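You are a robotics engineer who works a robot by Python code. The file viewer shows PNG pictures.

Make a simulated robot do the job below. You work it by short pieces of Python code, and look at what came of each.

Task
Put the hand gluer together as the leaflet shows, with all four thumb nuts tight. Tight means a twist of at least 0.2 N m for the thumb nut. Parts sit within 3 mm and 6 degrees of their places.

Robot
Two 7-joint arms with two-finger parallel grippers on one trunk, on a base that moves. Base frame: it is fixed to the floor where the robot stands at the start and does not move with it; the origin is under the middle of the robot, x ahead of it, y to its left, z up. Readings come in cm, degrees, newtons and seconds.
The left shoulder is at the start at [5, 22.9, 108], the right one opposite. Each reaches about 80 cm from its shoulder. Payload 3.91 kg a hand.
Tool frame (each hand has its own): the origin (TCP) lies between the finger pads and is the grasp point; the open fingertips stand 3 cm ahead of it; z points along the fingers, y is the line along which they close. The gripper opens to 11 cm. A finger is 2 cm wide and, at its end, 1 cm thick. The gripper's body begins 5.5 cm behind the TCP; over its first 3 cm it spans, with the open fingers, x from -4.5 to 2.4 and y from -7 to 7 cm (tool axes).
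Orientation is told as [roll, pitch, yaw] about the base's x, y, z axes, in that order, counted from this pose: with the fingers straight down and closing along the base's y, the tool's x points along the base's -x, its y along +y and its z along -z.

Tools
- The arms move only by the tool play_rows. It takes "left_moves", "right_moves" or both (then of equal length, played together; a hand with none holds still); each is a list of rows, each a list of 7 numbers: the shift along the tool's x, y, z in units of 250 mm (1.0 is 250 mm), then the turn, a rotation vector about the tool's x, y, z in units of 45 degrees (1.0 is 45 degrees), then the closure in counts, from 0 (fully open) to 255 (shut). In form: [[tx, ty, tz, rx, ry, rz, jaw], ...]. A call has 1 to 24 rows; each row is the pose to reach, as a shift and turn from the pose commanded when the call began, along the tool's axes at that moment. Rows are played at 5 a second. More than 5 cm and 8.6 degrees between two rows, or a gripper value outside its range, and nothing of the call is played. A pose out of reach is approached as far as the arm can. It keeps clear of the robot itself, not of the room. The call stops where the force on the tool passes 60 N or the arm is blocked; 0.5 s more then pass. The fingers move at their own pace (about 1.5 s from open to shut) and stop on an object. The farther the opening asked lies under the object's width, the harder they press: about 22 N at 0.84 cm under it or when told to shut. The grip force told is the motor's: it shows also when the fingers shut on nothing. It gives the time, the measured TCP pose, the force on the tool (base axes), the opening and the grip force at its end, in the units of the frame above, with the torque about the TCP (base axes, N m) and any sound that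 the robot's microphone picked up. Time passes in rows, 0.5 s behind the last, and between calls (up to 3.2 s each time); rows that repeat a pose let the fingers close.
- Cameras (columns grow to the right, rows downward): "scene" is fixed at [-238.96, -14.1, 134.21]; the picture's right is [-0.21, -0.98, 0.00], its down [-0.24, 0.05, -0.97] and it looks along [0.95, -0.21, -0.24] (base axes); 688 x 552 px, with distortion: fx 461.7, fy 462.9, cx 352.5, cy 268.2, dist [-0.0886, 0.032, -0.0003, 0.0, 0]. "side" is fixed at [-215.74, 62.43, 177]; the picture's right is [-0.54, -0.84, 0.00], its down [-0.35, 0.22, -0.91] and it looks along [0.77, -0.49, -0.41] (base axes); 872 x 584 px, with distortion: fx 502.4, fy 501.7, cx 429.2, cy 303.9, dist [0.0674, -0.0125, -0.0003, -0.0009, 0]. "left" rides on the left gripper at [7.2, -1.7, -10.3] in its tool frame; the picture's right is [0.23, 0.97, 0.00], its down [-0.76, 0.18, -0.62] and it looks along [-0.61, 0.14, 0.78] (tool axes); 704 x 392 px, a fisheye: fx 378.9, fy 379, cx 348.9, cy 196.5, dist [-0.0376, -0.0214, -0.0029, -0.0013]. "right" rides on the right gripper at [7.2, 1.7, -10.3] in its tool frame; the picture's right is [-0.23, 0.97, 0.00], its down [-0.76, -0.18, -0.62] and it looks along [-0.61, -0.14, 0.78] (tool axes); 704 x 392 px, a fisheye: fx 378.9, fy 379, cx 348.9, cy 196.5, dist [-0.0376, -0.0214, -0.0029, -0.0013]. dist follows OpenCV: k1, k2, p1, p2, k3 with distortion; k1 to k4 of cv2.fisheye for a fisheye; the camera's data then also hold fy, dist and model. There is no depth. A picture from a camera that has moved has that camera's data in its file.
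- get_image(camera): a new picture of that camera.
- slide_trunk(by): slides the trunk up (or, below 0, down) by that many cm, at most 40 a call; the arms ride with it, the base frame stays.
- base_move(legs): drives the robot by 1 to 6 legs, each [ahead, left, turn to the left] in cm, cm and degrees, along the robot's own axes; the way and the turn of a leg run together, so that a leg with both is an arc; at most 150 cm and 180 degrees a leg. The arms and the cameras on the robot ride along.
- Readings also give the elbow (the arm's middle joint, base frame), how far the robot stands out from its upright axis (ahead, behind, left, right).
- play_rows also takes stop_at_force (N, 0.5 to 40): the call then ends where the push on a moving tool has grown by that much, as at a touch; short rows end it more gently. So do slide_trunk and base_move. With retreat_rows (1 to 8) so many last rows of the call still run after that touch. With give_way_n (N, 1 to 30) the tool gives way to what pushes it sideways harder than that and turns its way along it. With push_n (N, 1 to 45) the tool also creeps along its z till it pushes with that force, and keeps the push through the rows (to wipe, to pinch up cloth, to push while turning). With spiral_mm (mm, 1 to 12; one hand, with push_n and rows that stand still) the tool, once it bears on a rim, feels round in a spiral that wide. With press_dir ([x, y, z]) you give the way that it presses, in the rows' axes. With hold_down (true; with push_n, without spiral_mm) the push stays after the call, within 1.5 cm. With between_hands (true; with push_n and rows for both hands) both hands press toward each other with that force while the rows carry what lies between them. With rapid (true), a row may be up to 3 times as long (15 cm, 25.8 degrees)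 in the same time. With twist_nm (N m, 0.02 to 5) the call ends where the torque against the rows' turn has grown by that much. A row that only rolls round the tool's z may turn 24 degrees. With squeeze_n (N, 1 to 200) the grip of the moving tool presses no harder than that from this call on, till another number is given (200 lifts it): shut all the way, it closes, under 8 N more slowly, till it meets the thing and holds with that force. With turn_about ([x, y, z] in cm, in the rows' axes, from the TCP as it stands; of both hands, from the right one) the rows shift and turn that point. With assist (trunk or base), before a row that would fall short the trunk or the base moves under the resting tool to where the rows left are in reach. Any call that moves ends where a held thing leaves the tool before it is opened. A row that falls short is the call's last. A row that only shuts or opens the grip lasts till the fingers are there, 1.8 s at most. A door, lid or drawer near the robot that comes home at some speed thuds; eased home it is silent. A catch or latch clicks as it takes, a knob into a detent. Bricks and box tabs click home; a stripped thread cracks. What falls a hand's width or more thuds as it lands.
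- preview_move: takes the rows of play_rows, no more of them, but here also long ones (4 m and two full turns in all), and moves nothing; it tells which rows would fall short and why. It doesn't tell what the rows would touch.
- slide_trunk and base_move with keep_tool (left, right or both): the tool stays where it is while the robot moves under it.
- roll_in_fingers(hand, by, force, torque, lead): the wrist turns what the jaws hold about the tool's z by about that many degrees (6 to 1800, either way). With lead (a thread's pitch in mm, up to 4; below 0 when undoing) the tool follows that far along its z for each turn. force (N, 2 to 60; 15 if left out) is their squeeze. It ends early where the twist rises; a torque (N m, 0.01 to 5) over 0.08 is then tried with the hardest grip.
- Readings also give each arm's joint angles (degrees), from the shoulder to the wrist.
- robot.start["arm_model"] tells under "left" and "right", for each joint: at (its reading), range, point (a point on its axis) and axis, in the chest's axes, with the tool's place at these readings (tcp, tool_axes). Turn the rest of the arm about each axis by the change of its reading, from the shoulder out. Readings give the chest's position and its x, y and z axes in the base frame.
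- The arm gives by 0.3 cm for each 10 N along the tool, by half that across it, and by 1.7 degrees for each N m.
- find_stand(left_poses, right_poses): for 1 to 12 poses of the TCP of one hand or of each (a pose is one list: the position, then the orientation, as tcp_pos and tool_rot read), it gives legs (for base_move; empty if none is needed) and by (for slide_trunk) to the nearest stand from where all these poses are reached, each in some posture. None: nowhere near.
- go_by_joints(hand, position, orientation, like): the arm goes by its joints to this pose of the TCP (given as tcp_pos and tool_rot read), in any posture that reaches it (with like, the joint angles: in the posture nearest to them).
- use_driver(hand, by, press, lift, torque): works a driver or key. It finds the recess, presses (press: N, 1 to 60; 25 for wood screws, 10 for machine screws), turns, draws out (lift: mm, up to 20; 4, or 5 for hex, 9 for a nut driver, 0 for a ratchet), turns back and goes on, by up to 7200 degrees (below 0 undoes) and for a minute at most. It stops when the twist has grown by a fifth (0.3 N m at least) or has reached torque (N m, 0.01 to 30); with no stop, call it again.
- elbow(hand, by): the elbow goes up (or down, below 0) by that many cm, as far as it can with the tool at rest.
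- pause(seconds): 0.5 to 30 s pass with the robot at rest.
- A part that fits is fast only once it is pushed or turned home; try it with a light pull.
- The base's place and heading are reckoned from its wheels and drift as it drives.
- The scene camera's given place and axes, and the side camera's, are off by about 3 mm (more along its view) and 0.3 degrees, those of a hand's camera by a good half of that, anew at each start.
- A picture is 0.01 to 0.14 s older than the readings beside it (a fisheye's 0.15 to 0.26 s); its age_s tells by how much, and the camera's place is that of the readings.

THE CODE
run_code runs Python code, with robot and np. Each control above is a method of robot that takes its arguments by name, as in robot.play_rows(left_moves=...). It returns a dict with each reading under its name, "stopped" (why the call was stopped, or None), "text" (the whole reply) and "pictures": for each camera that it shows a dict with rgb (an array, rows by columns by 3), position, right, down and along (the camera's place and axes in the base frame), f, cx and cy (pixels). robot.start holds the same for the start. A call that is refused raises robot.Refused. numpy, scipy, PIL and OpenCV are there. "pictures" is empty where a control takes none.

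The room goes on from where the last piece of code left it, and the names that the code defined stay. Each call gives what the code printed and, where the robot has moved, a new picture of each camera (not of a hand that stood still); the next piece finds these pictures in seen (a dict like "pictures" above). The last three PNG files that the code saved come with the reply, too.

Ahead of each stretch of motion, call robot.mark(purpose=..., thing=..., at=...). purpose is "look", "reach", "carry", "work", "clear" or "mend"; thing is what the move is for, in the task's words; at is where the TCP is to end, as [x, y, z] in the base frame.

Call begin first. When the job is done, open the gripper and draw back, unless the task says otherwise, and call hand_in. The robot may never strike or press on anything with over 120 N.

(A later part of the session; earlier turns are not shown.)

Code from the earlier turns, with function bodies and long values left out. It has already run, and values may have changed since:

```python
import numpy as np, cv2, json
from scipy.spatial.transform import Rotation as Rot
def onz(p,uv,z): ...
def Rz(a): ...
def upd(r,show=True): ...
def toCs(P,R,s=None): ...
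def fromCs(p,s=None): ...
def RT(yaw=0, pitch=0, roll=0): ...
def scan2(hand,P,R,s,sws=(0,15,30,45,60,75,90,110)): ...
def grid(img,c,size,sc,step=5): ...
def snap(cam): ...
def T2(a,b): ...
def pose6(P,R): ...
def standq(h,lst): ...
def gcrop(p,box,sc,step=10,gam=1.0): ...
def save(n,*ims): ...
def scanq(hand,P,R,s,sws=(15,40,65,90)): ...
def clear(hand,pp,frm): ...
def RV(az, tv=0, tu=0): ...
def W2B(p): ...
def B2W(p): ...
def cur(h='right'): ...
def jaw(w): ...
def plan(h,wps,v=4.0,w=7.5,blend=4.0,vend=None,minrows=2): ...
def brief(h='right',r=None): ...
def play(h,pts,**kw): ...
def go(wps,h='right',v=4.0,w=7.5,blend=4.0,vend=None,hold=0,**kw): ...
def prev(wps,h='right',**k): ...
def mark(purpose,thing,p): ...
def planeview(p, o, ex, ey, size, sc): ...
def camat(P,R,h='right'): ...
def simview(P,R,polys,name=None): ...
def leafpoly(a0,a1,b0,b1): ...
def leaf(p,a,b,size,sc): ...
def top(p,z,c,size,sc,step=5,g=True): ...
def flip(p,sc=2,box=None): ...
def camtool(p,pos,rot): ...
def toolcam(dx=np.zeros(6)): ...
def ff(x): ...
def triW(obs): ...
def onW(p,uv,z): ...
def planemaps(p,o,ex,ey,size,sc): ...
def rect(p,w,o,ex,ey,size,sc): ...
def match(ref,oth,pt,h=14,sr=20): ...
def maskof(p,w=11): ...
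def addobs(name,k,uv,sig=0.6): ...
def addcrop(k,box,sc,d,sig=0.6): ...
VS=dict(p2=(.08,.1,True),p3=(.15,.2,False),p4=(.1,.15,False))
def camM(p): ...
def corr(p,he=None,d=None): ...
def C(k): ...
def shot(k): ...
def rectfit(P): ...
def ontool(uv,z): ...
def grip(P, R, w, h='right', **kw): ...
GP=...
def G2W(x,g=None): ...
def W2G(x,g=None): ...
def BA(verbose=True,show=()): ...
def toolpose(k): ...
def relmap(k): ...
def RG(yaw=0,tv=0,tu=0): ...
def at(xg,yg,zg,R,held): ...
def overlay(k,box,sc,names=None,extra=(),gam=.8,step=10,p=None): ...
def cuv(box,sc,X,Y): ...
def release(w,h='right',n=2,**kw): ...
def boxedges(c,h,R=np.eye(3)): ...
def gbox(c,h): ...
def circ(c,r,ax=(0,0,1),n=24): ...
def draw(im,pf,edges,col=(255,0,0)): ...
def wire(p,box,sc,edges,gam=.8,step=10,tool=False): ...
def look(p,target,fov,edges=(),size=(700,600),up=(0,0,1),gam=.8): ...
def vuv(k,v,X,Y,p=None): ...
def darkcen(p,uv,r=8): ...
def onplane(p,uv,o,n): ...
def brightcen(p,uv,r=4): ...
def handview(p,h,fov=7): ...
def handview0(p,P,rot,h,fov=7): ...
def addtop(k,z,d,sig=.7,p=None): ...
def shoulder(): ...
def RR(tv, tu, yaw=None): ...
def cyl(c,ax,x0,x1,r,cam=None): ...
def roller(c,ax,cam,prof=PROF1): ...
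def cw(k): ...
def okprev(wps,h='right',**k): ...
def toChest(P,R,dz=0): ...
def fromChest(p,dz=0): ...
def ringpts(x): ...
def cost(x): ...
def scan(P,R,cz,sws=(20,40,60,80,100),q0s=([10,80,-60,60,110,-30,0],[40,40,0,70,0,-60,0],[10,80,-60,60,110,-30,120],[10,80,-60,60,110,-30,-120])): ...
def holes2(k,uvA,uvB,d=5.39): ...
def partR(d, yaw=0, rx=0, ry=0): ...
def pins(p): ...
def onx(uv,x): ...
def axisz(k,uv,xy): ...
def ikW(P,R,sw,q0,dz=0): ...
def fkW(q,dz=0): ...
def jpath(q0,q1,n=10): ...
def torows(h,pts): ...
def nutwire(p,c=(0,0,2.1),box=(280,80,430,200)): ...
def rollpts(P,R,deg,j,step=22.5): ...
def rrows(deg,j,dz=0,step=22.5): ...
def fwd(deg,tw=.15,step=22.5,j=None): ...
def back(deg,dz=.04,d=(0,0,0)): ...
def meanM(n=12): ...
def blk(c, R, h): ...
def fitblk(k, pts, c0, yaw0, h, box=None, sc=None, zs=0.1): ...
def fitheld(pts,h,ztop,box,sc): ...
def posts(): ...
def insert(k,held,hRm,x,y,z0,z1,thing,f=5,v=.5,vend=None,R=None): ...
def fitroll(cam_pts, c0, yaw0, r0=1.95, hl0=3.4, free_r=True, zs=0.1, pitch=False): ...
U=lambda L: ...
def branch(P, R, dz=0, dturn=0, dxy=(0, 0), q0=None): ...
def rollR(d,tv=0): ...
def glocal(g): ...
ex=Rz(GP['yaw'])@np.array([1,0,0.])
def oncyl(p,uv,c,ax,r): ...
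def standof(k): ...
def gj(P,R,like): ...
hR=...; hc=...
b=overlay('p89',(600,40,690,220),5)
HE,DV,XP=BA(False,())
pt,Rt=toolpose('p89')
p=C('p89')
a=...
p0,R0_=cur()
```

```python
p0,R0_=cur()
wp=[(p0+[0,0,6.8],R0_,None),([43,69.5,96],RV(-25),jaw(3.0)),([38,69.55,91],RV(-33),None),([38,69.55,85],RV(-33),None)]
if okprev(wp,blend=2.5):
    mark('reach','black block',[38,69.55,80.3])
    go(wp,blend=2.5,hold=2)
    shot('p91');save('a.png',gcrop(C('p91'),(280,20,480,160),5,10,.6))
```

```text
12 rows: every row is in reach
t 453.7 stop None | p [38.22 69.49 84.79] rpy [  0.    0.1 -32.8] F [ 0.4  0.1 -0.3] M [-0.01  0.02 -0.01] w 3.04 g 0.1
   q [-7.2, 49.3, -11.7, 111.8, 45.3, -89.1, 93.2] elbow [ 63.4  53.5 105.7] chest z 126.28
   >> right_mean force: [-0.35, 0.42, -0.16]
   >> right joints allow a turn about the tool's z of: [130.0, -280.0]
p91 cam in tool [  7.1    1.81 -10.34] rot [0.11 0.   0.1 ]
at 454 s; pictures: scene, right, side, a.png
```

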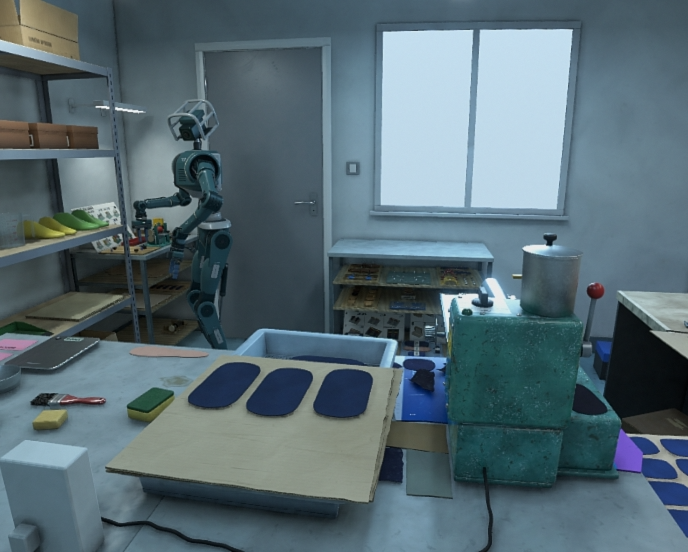

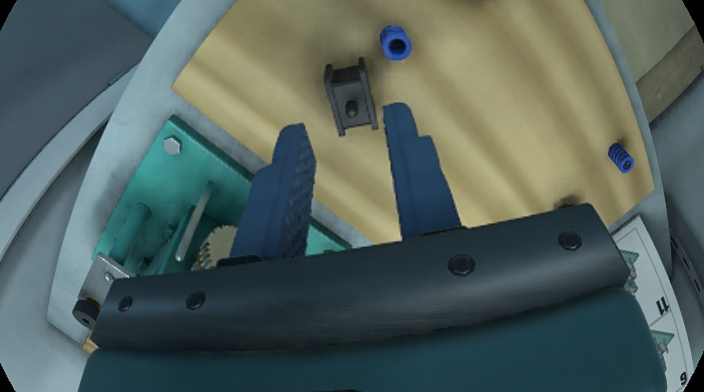

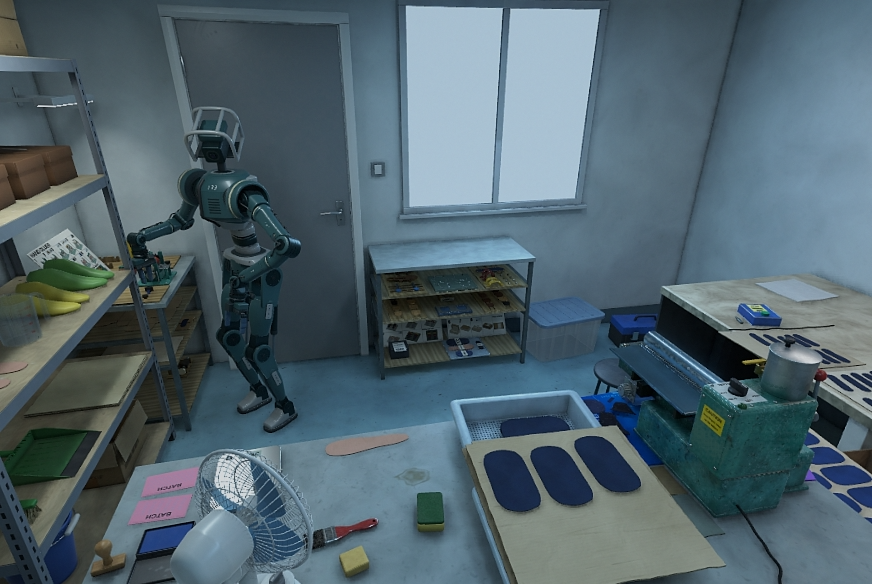

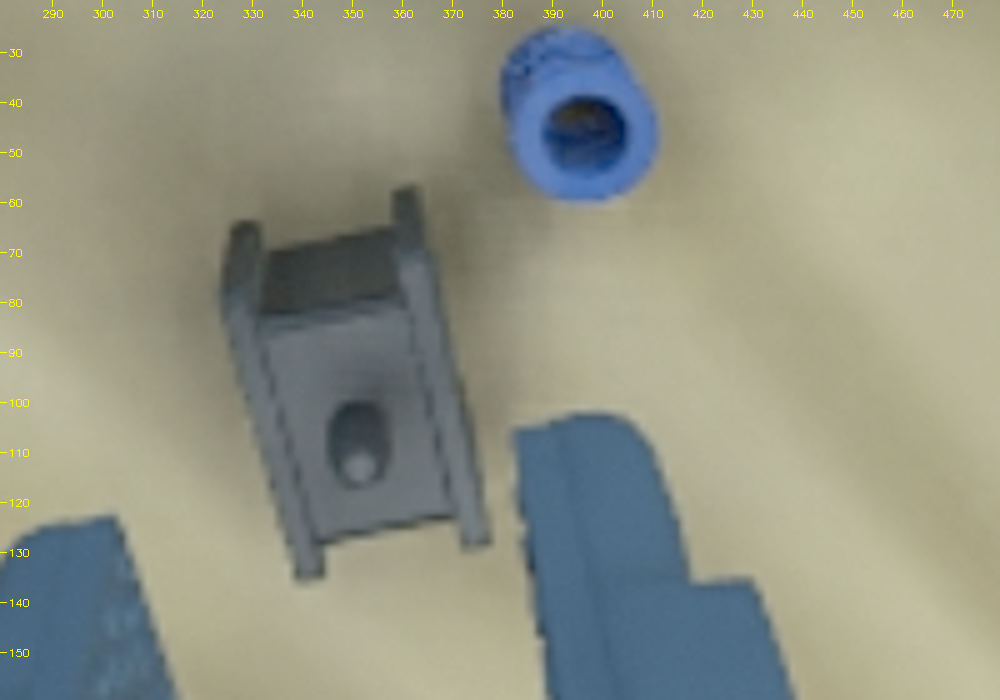

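```python
cK,yK=fitblk('p91',{(1,1,1):(297,581),(-1,1,1):(492,546),(1,-1,1):(222,297),(-1,-1,1):(431,256),(1,-1,0):(232,223),(-1,-1,0):(418,185)},[38,69.55,78.8],-33,2.0,(280,20),5,zs=.05)
S1=B2W(onz(C('p91'),cuv((280,20),5,585,134),78.5)) if False else onplane(C('p91'),cuv((280,20),5,585,134),np.array([0,0,78.5]),np.array([0,0,1.]));print('spring',S1)
m=relmap('p91');R=RV(yK)
Pm,Rm=m([cK[0],cK[1],80.6],R)
wp=[(Pm+[0,0,2.5],Rm,None),(Pm,Rm,None)]
if okprev(wp):
    r=go(wp,v=1.5,blend=1,stop_at_force=6)
    if not r['stopped']:
        r=release(1.05,n=2)
        shot('p92');save('a.png',gcrop(C('p92'),(240,40,460,230),5,10,.6))
```

```text
fit [ 38.07  69.83  78.72 -33.71] res [-0.3  1.2  0.6  0.8 -1.1 -0.8  0.3 -1.3 -0.6  0.4  1.2  0.1 -1. ]
spring [34.62 69.27 78.5 ]
4 rows: every row is in reach
t 455.8 stop None | p [38.07 69.52 80.63] rpy [  0.3  -0.3 -33.8] F [-0.8 -0.1  1.1] M [ 0.05 -0.01  0.03] w 3.04 g 0.1
   q [-7.1, 45.9, -14.7, 105.8, 41.1, -83.9, 91.9] elbow [ 62.1  52.5 104.5] chest z 126.28
   >> right joints allow a turn about the tool's z of: [120.0, -280.0]
t 456.6 stop None | p [38.07 69.52 80.62] rpy [  0.3  -0.3 -33.8] F [-0.1  0.9 -0.6] M [-0.   -0.02  0.  ] w 1.86 g 17.8
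   q [-7.1, 45.9, -14.7, 105.8, 41.0, -83.9, 91.9] elbow [ 62.1  52.5 104.5] chest z 126.28
   >> right_mean force: [-0.09, -0.18, -0.04]
   >> right joints allow a turn about the tool's z of: [120.0, -280.0]
p92 cam in tool [  7.21   1.86 -10.45] rot [0.02 0.02 0.17]
at 457 s; pictures: scene, right, side, a.png
```

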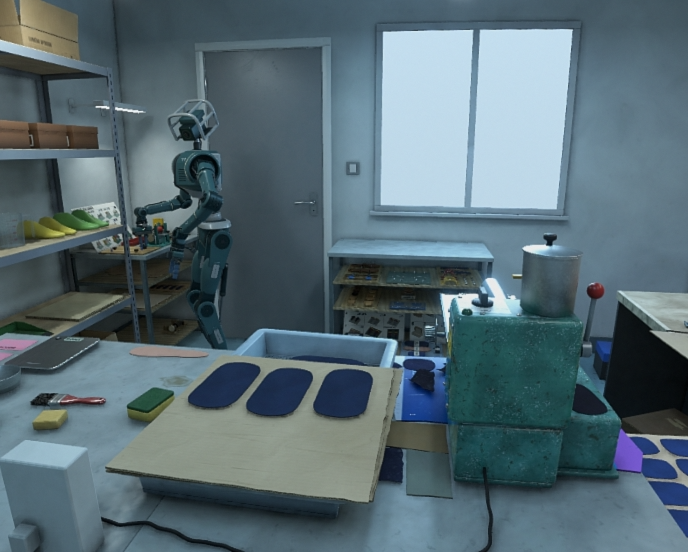

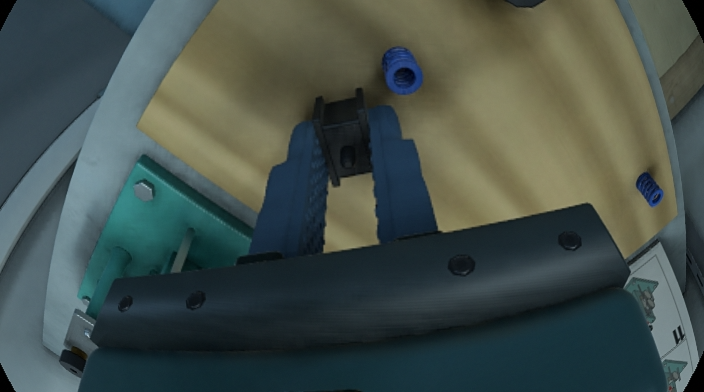

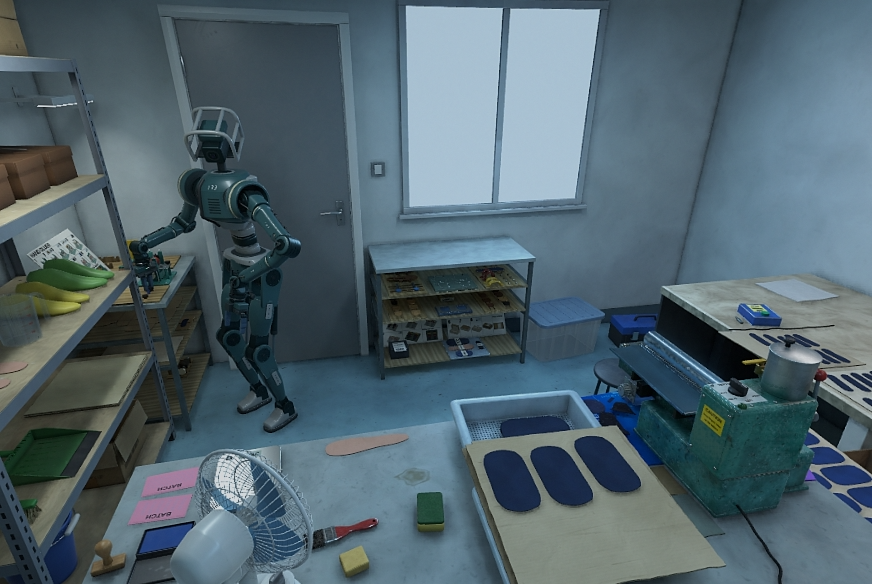

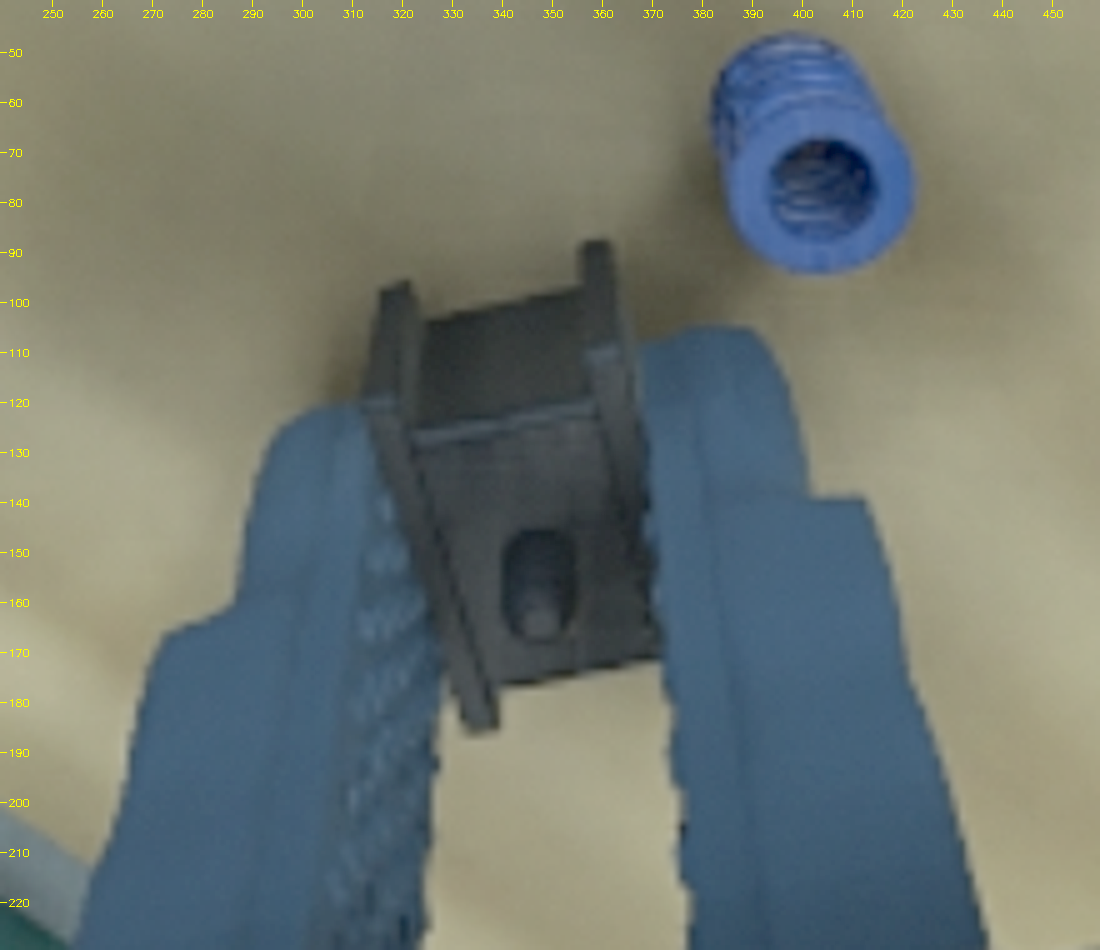

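```python
hc,hR=fitheld({(1,1,1):(465,734),(1,-1,1):(362,404),(-1,-1,1):(627,352),(1,-1,0):(379,288),(-1,-1,0):(612,239)},2.0,1.85,(240,40),5)
R=Rz(GP['yaw'])@hR.T
p0,R0_=cur()
H=at(-5.84,0,15.15,R,hc);print(H)
wp=[(p0+[0,0,7],R0_,None),([42,70,96.2],R,None),(H+[0,0,2.4],R,None),(H,R,None)]
if okprev(wp,blend=3):
    mark('carry','black block',H)
    go(wp,blend=3,vend=1.2,hold=2)
    shot('p93');save('a.png',overlay('p93',(60,0,420,230),3.8))
```

```text
held [-0.21 -0.04  2.07  0.01  0.98  0.16] res [ 0.4  0.6 -0.5 -0.1 -0.  -1.  -0.1  0.5  0.8  0.2  0.9 -0.6  0.   1.   0.3]
[51.48 70.22 94.06]
11 rows: every row is in reach
t 459.6 stop None | p [51.19 70.42 94.27] rpy [-0.2 -1.  -1.1] F [-0.8 -0.2  0. ] M [0.   0.   0.01] w 1.86 g 18.5
   q [-42.6, 56.2, 34.5, 121.2, 61.8, -91.3, 46.9] elbow [ 71.2  47.8 113.3] chest z 126.52
   >> right_mean force: [0.32, -0.23, -0.07]
   >> right joints allow a turn about the tool's z of: [140.0, -220.0]
p93 cam in tool [  6.99   1.43 -10.44] rot [0.1  0.09 0.14]
at 460 s; pictures: scene, right, side, a.png
```

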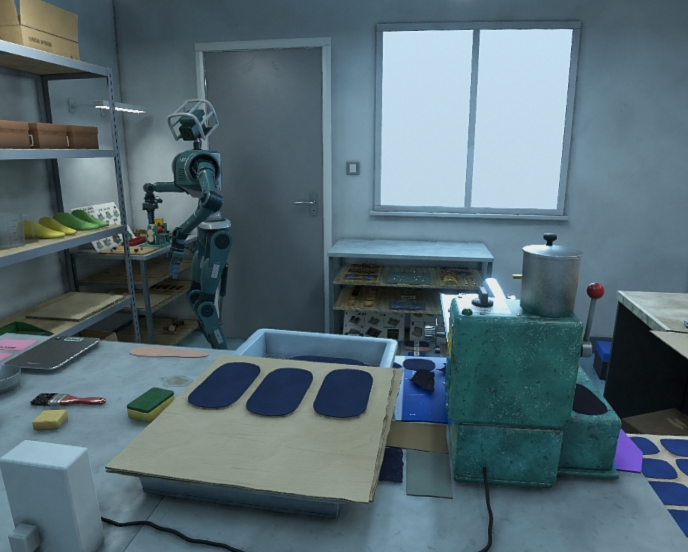

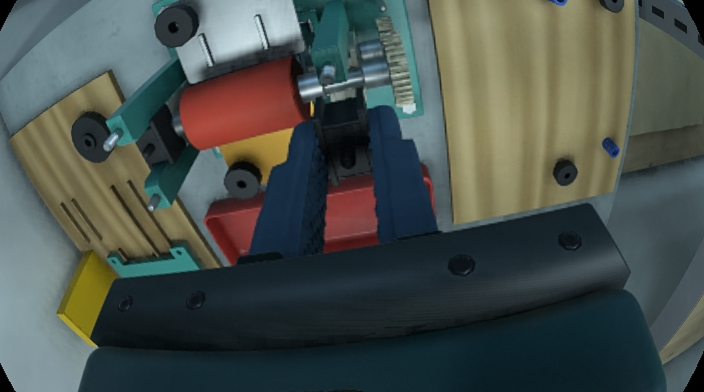

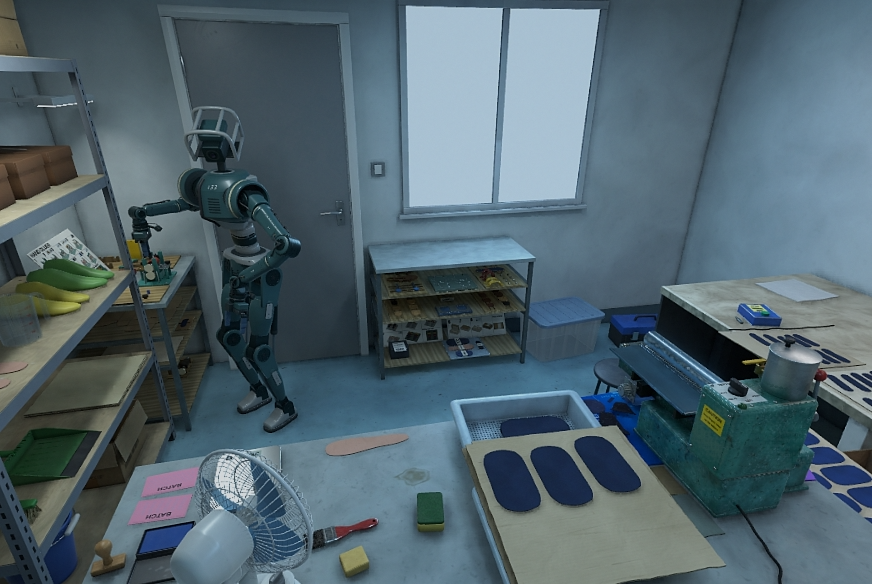

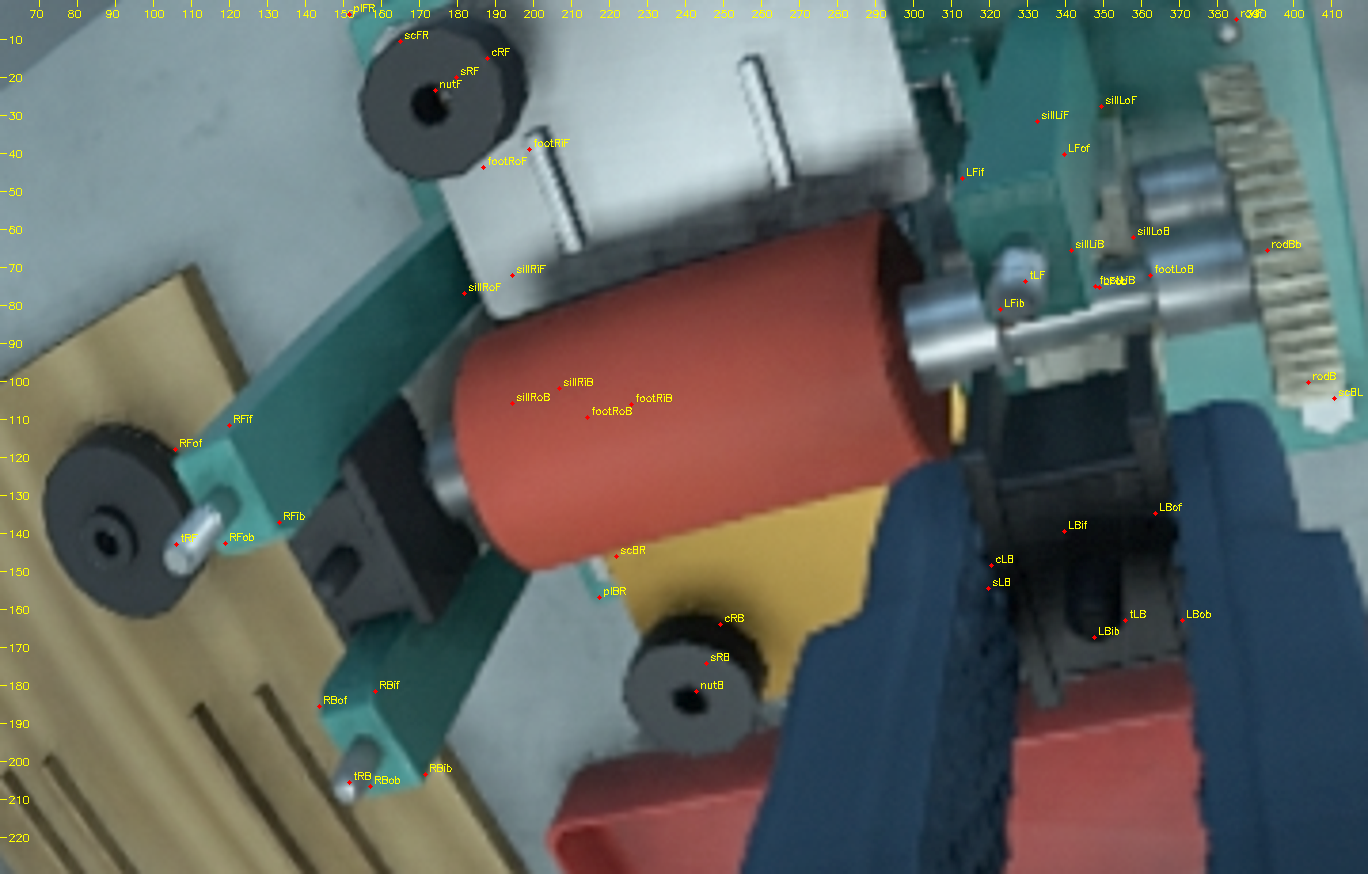

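```python
VS['p93']=(.3,.25,False)
addcrop('p93',(60,0),3.8,dict(nutF=(430,105),nutB=(690,700),RFof=(173,462),RFif=(227,438),RFib=(277,537),tRF=(179,561),RBib=(423,784),RBif=(374,702),RBof=(319,717),tRB=(347,792),rodF=(1228,33)))
save('a.png',gcrop(C('p93'),(295,35,400,125),10,10,.7))
```

```text
at 460 s; pictures: a.png
```

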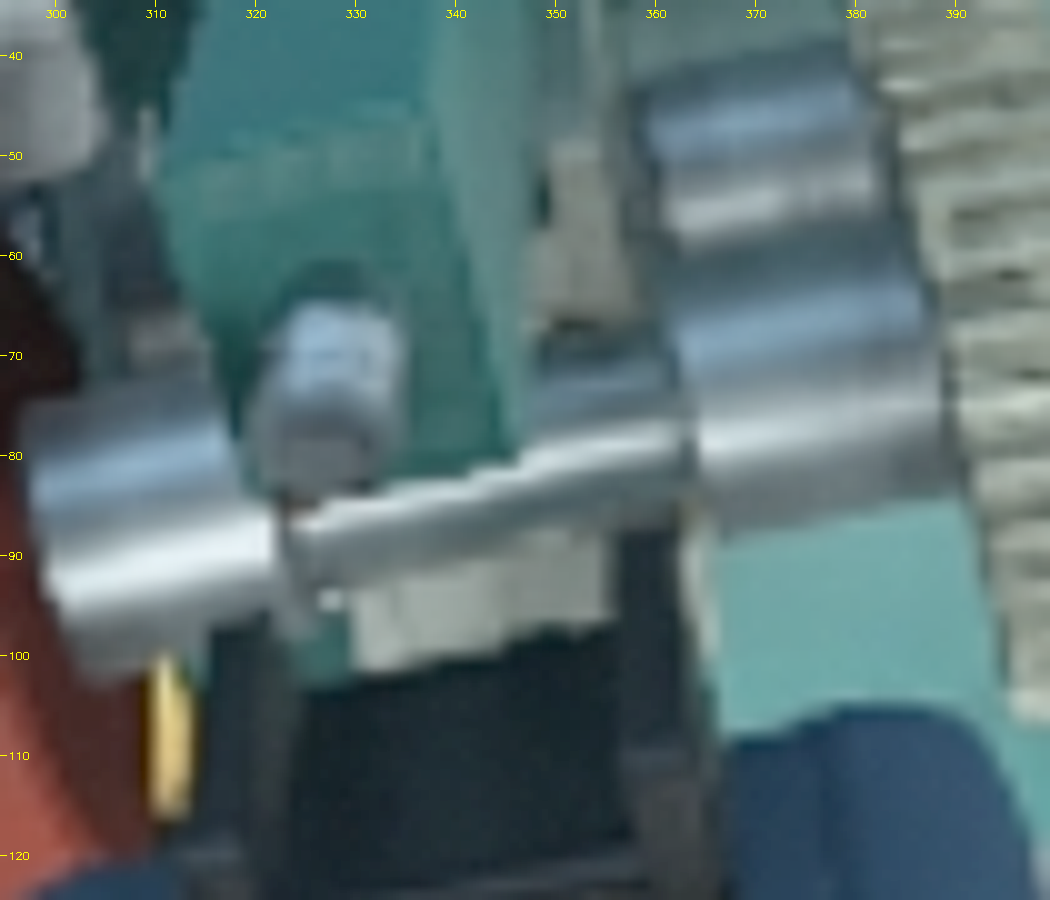

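```python
addcrop('p93',(295,35),10,dict(LFif=(158,178),LFof=(435,112),LFob=(518,462),tLF=(317,465)))
HE,DV,XP=BA(False,());print(DV['p93'])
pt,Rt=toolpose('p93');print('block top centre in G',W2G(pt+Rt@hc),np.round(np.degrees(Rot.from_matrix(Rz(-GP['yaw'])@Rt@hR).as_rotvec()),1))
p=C('p93');c=G2W([0,0,8.37])
for uv in ((319,82),(321.7,89),(362.5,70),(364,79)): print(uv,np.round(W2G(oncyl(p,uv,c,ex,.8)),2))
a=wire(p,(280,30,420,210),5,posts()+blk(pt+Rt@hc,Rt@hR,2.0));b=wire(p,(100,90,200,210),7,blk(G2W([5.8,0,10.45]),Rz(GP['yaw']),2.0)+cyl(G2W([5.8,0,10.45]),[0,0,1.],0,1,.29),gam=.5);save('a.png',a,b)
```

```text
[-0.25 -0.21 -0.01  0.18 -0.1   0.18]
block top centre in G [-6.05  0.16 15.37] [ 0.1 -0.3 -0. ]
(319, 82) [-4.64 -0.42  9.05]
(321.7, 89) [-4.69 -0.04  9.17]
(362.5, 70) [-7.   -0.54  8.96]
(364, 79) [-6.98 -0.1   9.16]
at 460 s; pictures: a.png
```

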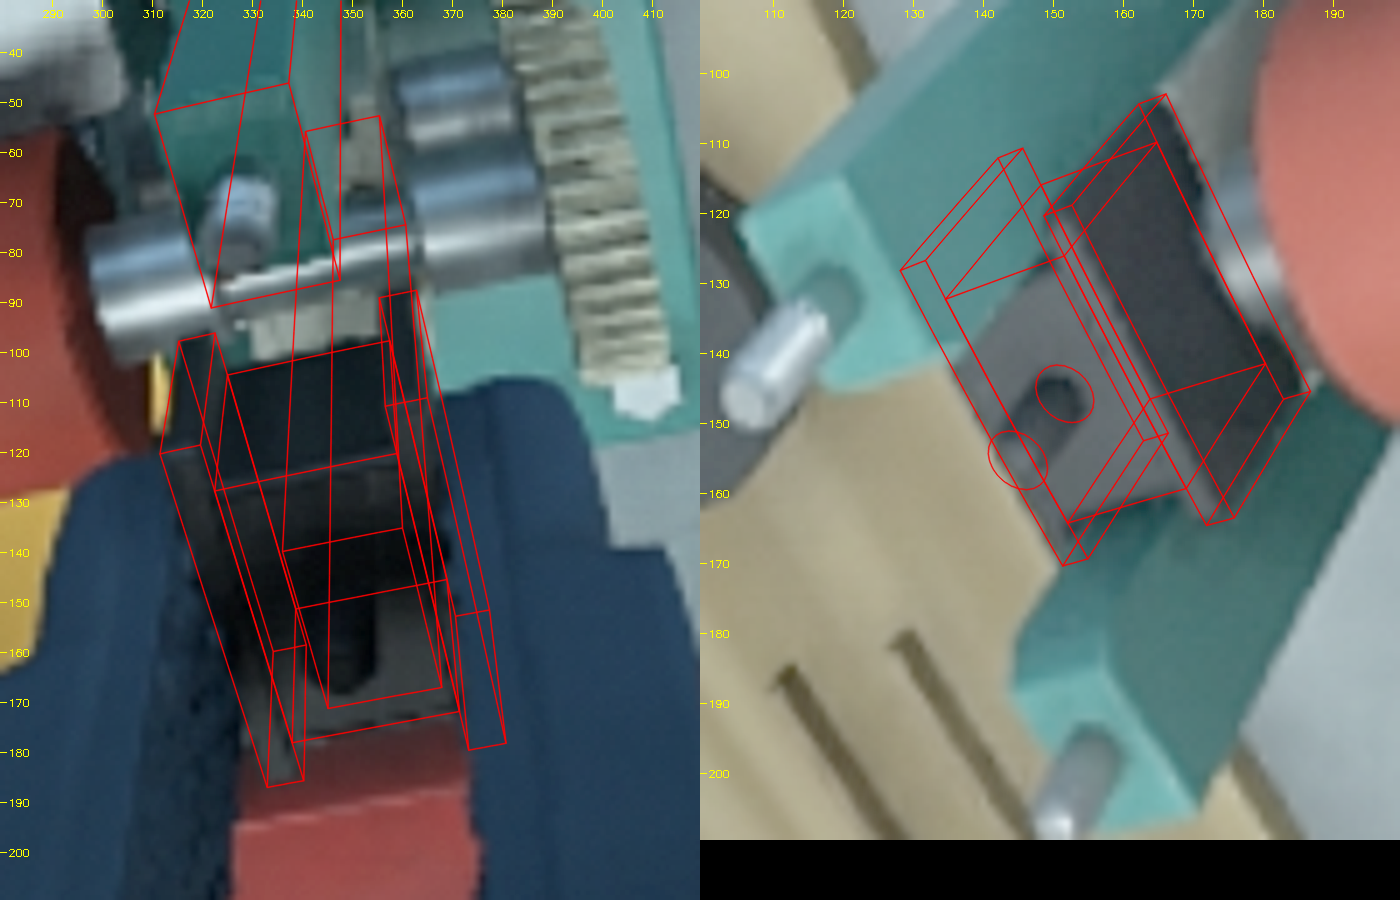

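```python
hc2=np.array([-.14,-.03,1.95])
r=insert('p93',hc2,hR,-5.82,0,14.9,10.35,'black block',f=4,v=.5)
shot('p94');save('a.png',gcrop(C('p94'),(200,0,520,300),3.2,10,.6))
```

```text
t 462.6 stop None | p [51.62 70.35 89.29] rpy [ 0.3 -1.  -1.1] F [-0.3  2.2  3.5] M [0.03 0.   0.01] w 1.86 g 18.6
   q [-41.1, 54.1, 26.4, 116.2, 56.9, -83.8, 44.8] elbow [ 71.2  47.3 112.2] chest z 126.53
   >> right joints allow a turn about the tool's z of: [160.0, -220.0]
p94 cam in tool [  7.17   1.62 -10.43] rot [ 0.12 -0.02  0.05]
at 463 s; pictures: scene, right, side, a.png
```

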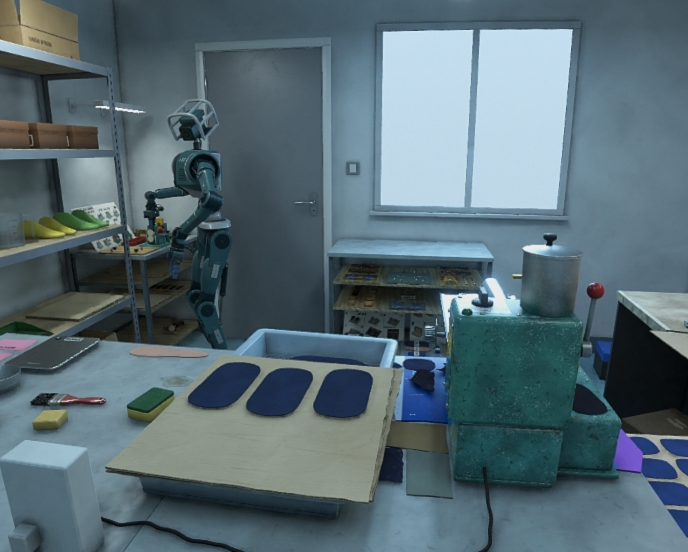

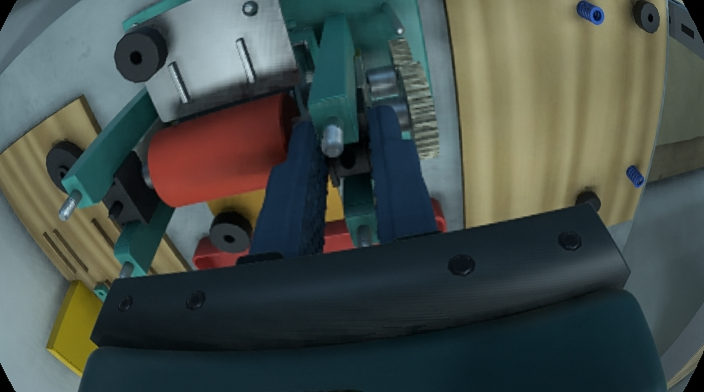

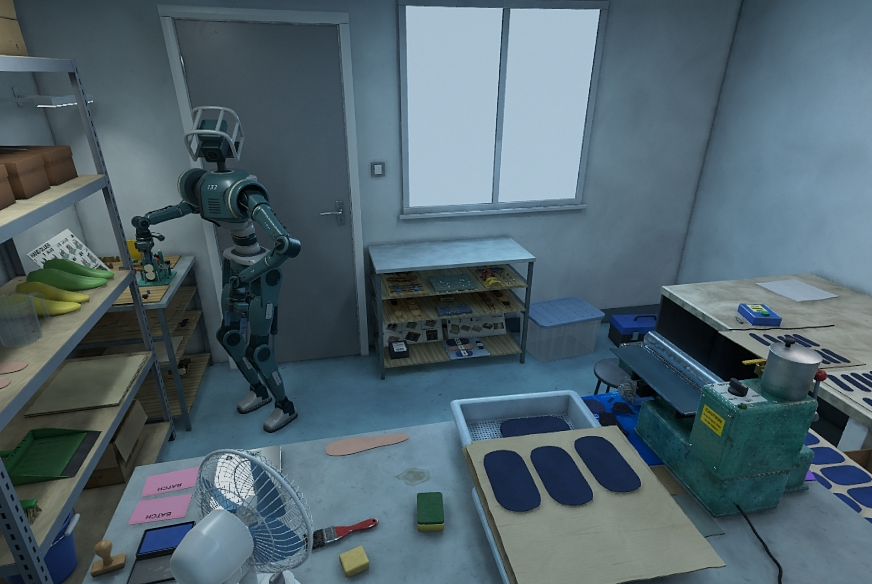

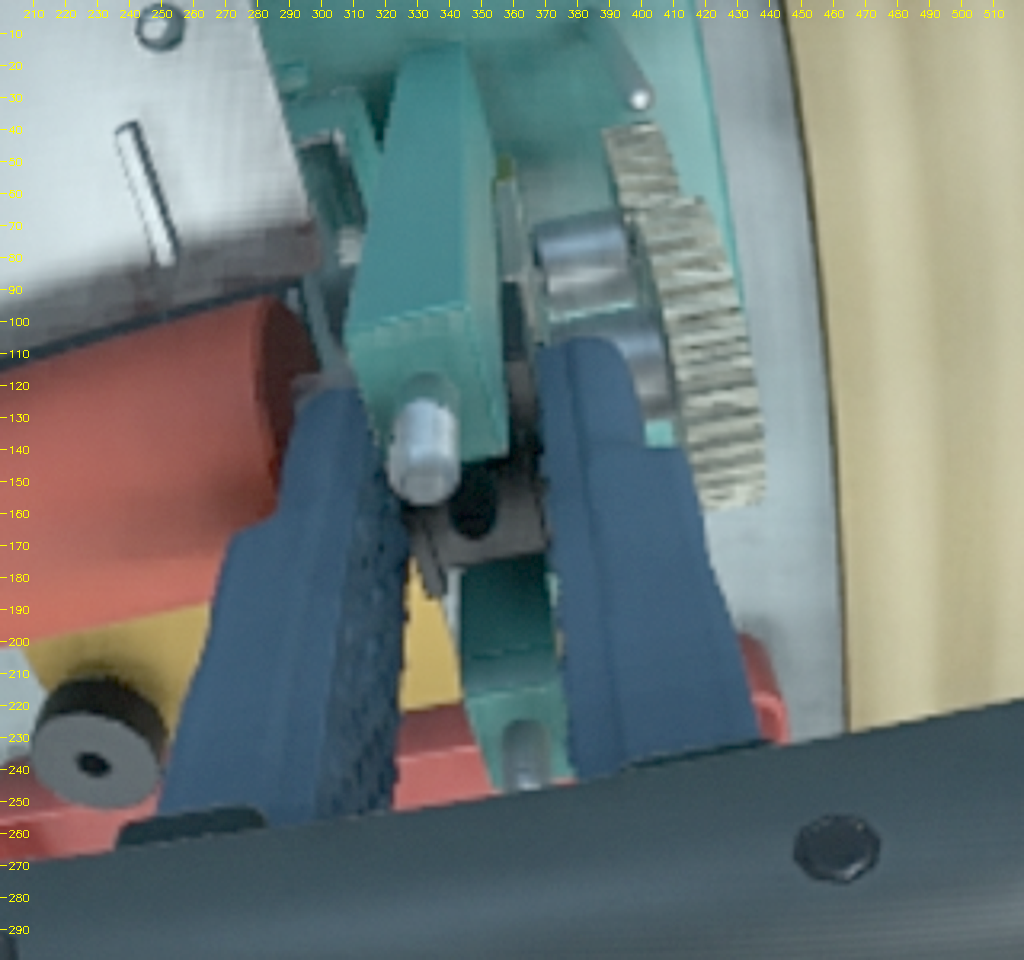

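```python
p0,R0_=cur()
wp=[(p0+[0,0,6.2],R0_,jaw(2.5)),([42,70,95.3],RG(0),None),([34.6,69.2,90],RG(0),None),([34.6,69.2,84.2],RG(0),None)]
mark('clear','black block',p0+[0,0,6])
if okprev(wp,blend=2.5):
    release(2.5)
    mark('reach','spring',[34.6,69.2,80.2])
    go(wp,blend=2.5,hold=2)
    shot('p95');save('a.png',gcrop(C('p95'),(290,60,410,160),8,10,.8))
```

```text
10 rows: every row is in reach
t 464.0 stop None | p [51.63 70.37 89.29] rpy [ 0.3 -0.9 -1.1] F [-0.8  0.8  0.1] M [ 0.   -0.03  0.  ] w 2.47 g 0.2
   q [-41.0, 54.2, 26.3, 116.0, 57.0, -84.0, 44.8] elbow [ 70.9  47.4 112.1] chest z 126.52
   >> right_mean force: [0.11, -0.02, 0.22]
   >> right joints allow a turn about the tool's z of: [160.0, -220.0]
t 466.5 stop None | p [34.56 69.25 84.13] rpy [ 0.   0.2 -1.1] F [ 0.1 -0.9  0.5] M [0.03 0.03 0.  ] w 2.47 g 0.1
   q [2.0, 49.7, -23.9, 109.4, 45.5, -87.5, 67.7] elbow [ 61.6  55.9 105.9] chest z 126.52
   >> right_mean force: [-0.07, 0.77, 0.09]
   >> right joints allow a turn about the tool's z of: [150.0, -250.0]
p95 cam in tool [  7.46   1.54 -10.31] rot [0.22 0.16 0.05]
at 467 s; pictures: scene, right, side, a.png
```

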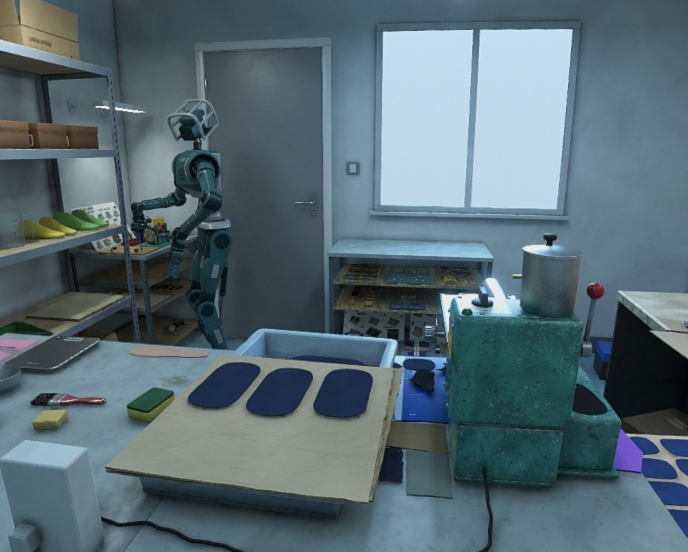

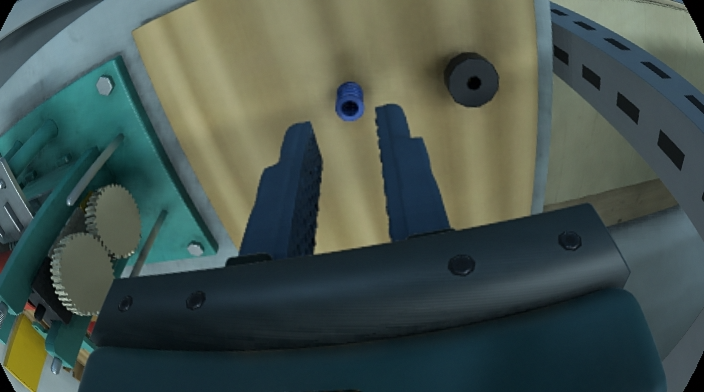

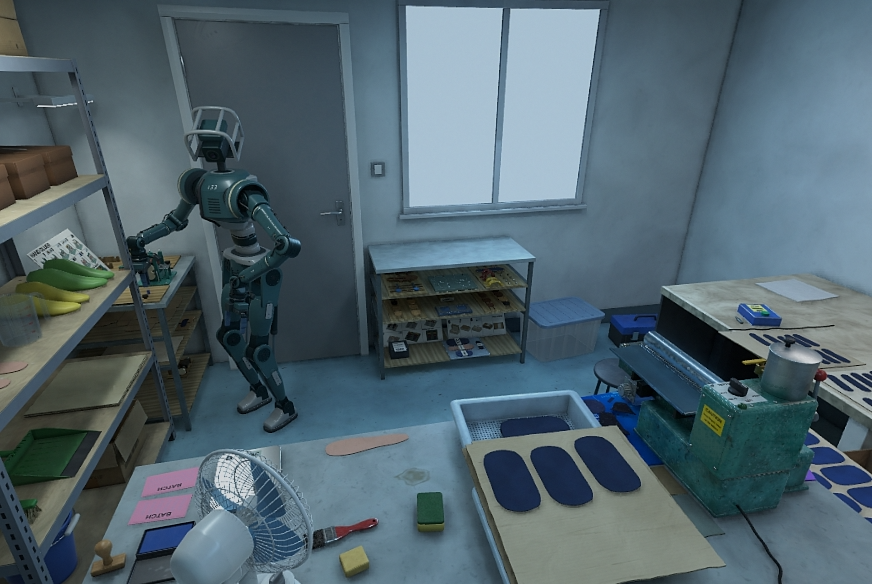

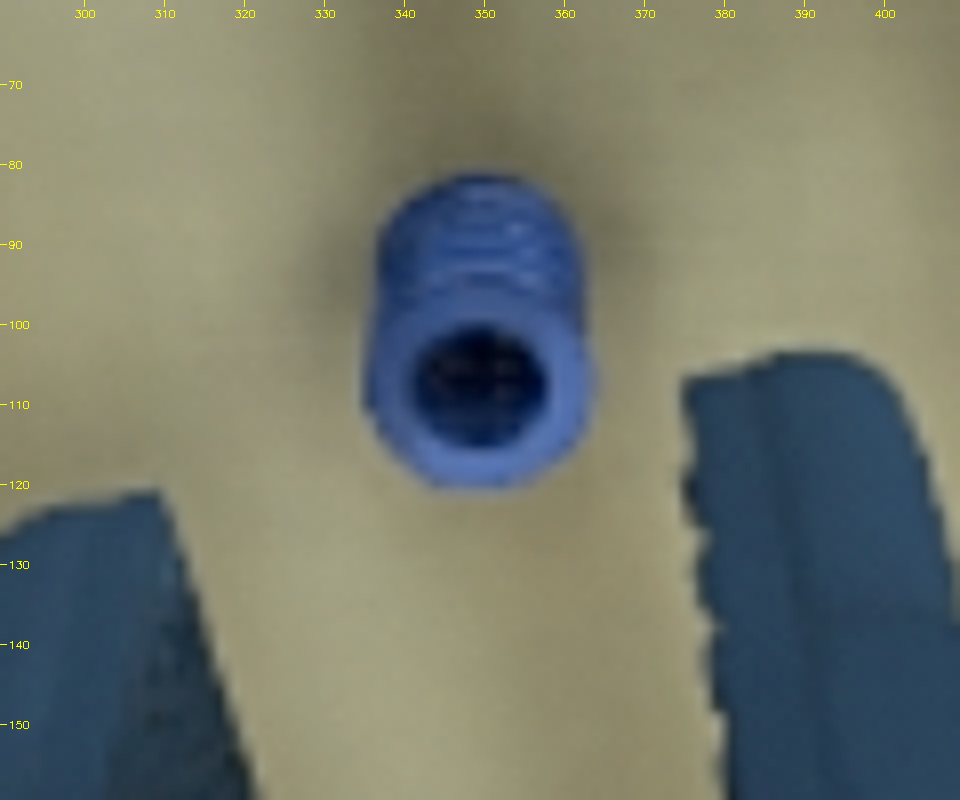

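```python
Z=np.array([0,0,1.])
p=C('p95');box=(290,60)
for zt in (78.5,78.7,78.9):
    c=onplane(p,cuv(box,8,481,386),Z*zt,Z)
    print(zt,c,'r',[round(np.linalg.norm(onplane(p,cuv(box,8,*q),Z*zt,Z)-c),2) for q in ((362,386),(597,380),(480,490))],'foot',np.round(onplane(p,cuv(box,8,481,174),Z*76.8,Z)-c,2))
pt,Rt=toolpose('p95');print(pt,cur()[0])
```

```text
78.5 [34.62 68.97 78.5 ] r [np.float64(0.68), np.float64(0.67), np.float64(0.68)] foot [-0.16 -0.65 -1.7 ]
78.7 [34.6  68.88 78.7 ] r [np.float64(0.67), np.float64(0.66), np.float64(0.67)] foot [-0.14 -0.56 -1.9 ]
78.9 [34.58 68.79 78.9 ] r [np.float64(0.67), np.float64(0.65), np.float64(0.66)] foot [-0.12 -0.47 -2.1 ]
[34.69 68.97 83.99] [34.56 69.25 84.13]
at 467 s; pictures: none, as the robot has not moved
```

```python
m=relmap('p95');Pm,Rm=m([34.62,68.97,80.25],RG(0))
wp=[(Pm,Rm,None)]
if okprev(wp):
    r=go(wp,v=1.5,stop_at_force=6)
    if not r['stopped']:
        r=release(0.7,n=2)
        shot('p96');save('a.png',gcrop(C('p96'),(290,80,410,190),8,10,.8))
```

```text
3 rows: every row is in reach
t 468.6 stop None | p [34.67 68.99 80.31] rpy [-0.1 -0.2 -0.9] F [0.4 0.5 0.4] M [-0.01  0.06  0.01] w 2.47 g 0.1
   q [1.4, 46.8, -26.3, 103.9, 41.7, -82.5, 65.9] elbow [ 60.8  55.2 104.4] chest z 126.52
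   >> right joints allow a turn about the tool's z of: [150.0, -250.0]
t 469.8 stop None | p [34.5  68.97 80.35] rpy [-0.1 -0.2 -0.9] F [-0.6 -0.  -0.3] M [-0.01 -0.03 -0.04] w 1.27 g 12.8
   q [1.4, 46.7, -26.3, 103.9, 41.7, -82.5, 65.9] elbow [ 60.8  55.2 104.4] chest z 126.52
   >> right_mean force: [-0.2, 0.27, -0.15]
   >> right joints allow a turn about the tool's z of: [150.0, -250.0]
p96 cam in tool [  7.2    1.66 -10.29] rot [0.02 0.02 0.33]
at 470 s; pictures: scene, right, side, a.png
```

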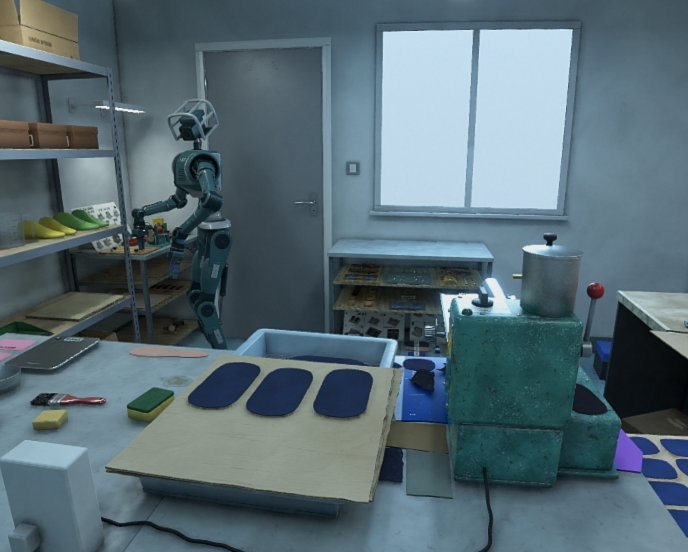

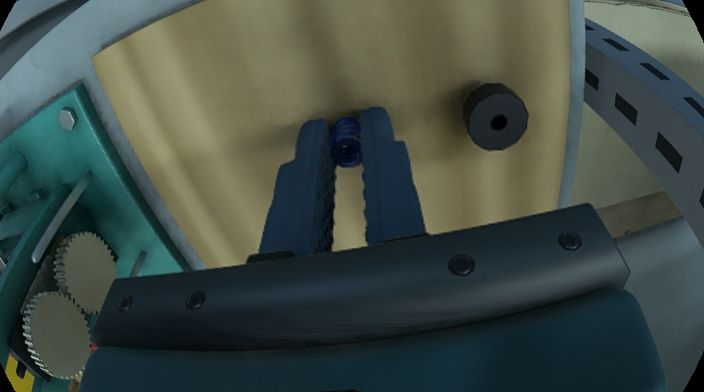

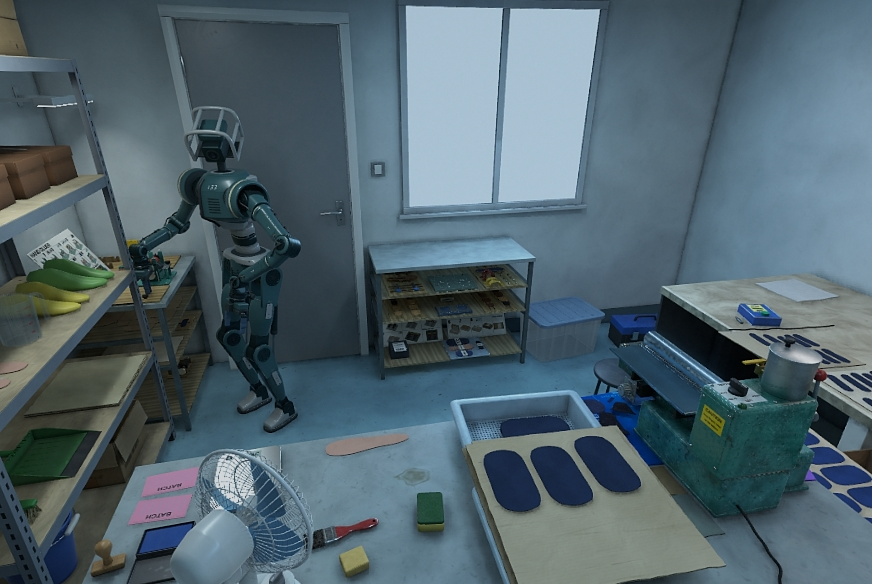

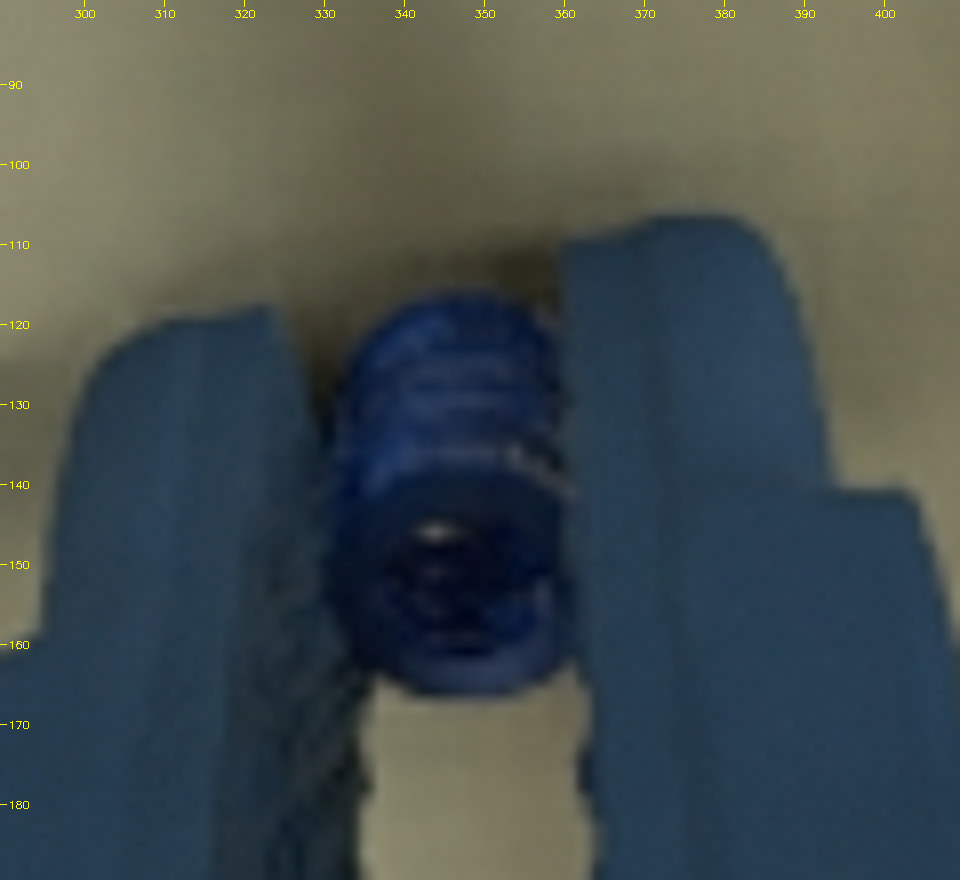

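```python
box=(290,80)
a=ontool(cuv(box,8,470,291),3.52);b=ontool(cuv(box,8,465,700),1.82);c=ontool(cuv(box,8,468,583),1.82);print(a,b,c)
SB=np.array([((a[0]-.66)+(b[0]+.66)+c[0])/3,0,3.52]);print(SB)
R=RG(0);p0,R0_=cur()
H=at(5.8,0,12.6,R,SB);print(H)
wp=[(p0+[0,0,7],R0_,None),([41,69.8,96],R,None),(H+[0,0,3],R,None),(H,R,None)]
if okprev(wp,blend=2.5):
    mark('carry','spring',H)
    go(wp,blend=2.5,vend=1.2,hold=2)
    shot('p97');save('a.png',gcrop(C('p97'),(290,50,400,190),6.5,10,.6),overlay('p97',(545,30,645,170),6))
```

```text
[0.53 0.15 3.52] [-0.8  -0.19  1.82] [-0.15 -0.02  1.82]
[-0.14  0.    3.52]
[63.16 70.08 92.97]
13 rows: every row is in reach
t 473.3 stop None | p [63.19 70.28 92.84] rpy [ 0.1 -0.1 -1.6] F [-0.2  0.2 -0.8] M [-0.04 -0.    0.01] w 1.27 g 13.2
   q [-50.8, 44.3, 51.0, 109.9, 61.9, -91.0, 21.5] elbow [ 72.1  41.4 112. ] chest z 126.52
   >> right_mean force: [-0.15, 0.22, -0.37]
   >> right joints allow a turn about the tool's z of: [170.0, -200.0]
p97 cam in tool [  7.41   1.55 -10.39] rot [-0.    0.1   0.04]
at 473 s; pictures: scene, right, side, a.png
```

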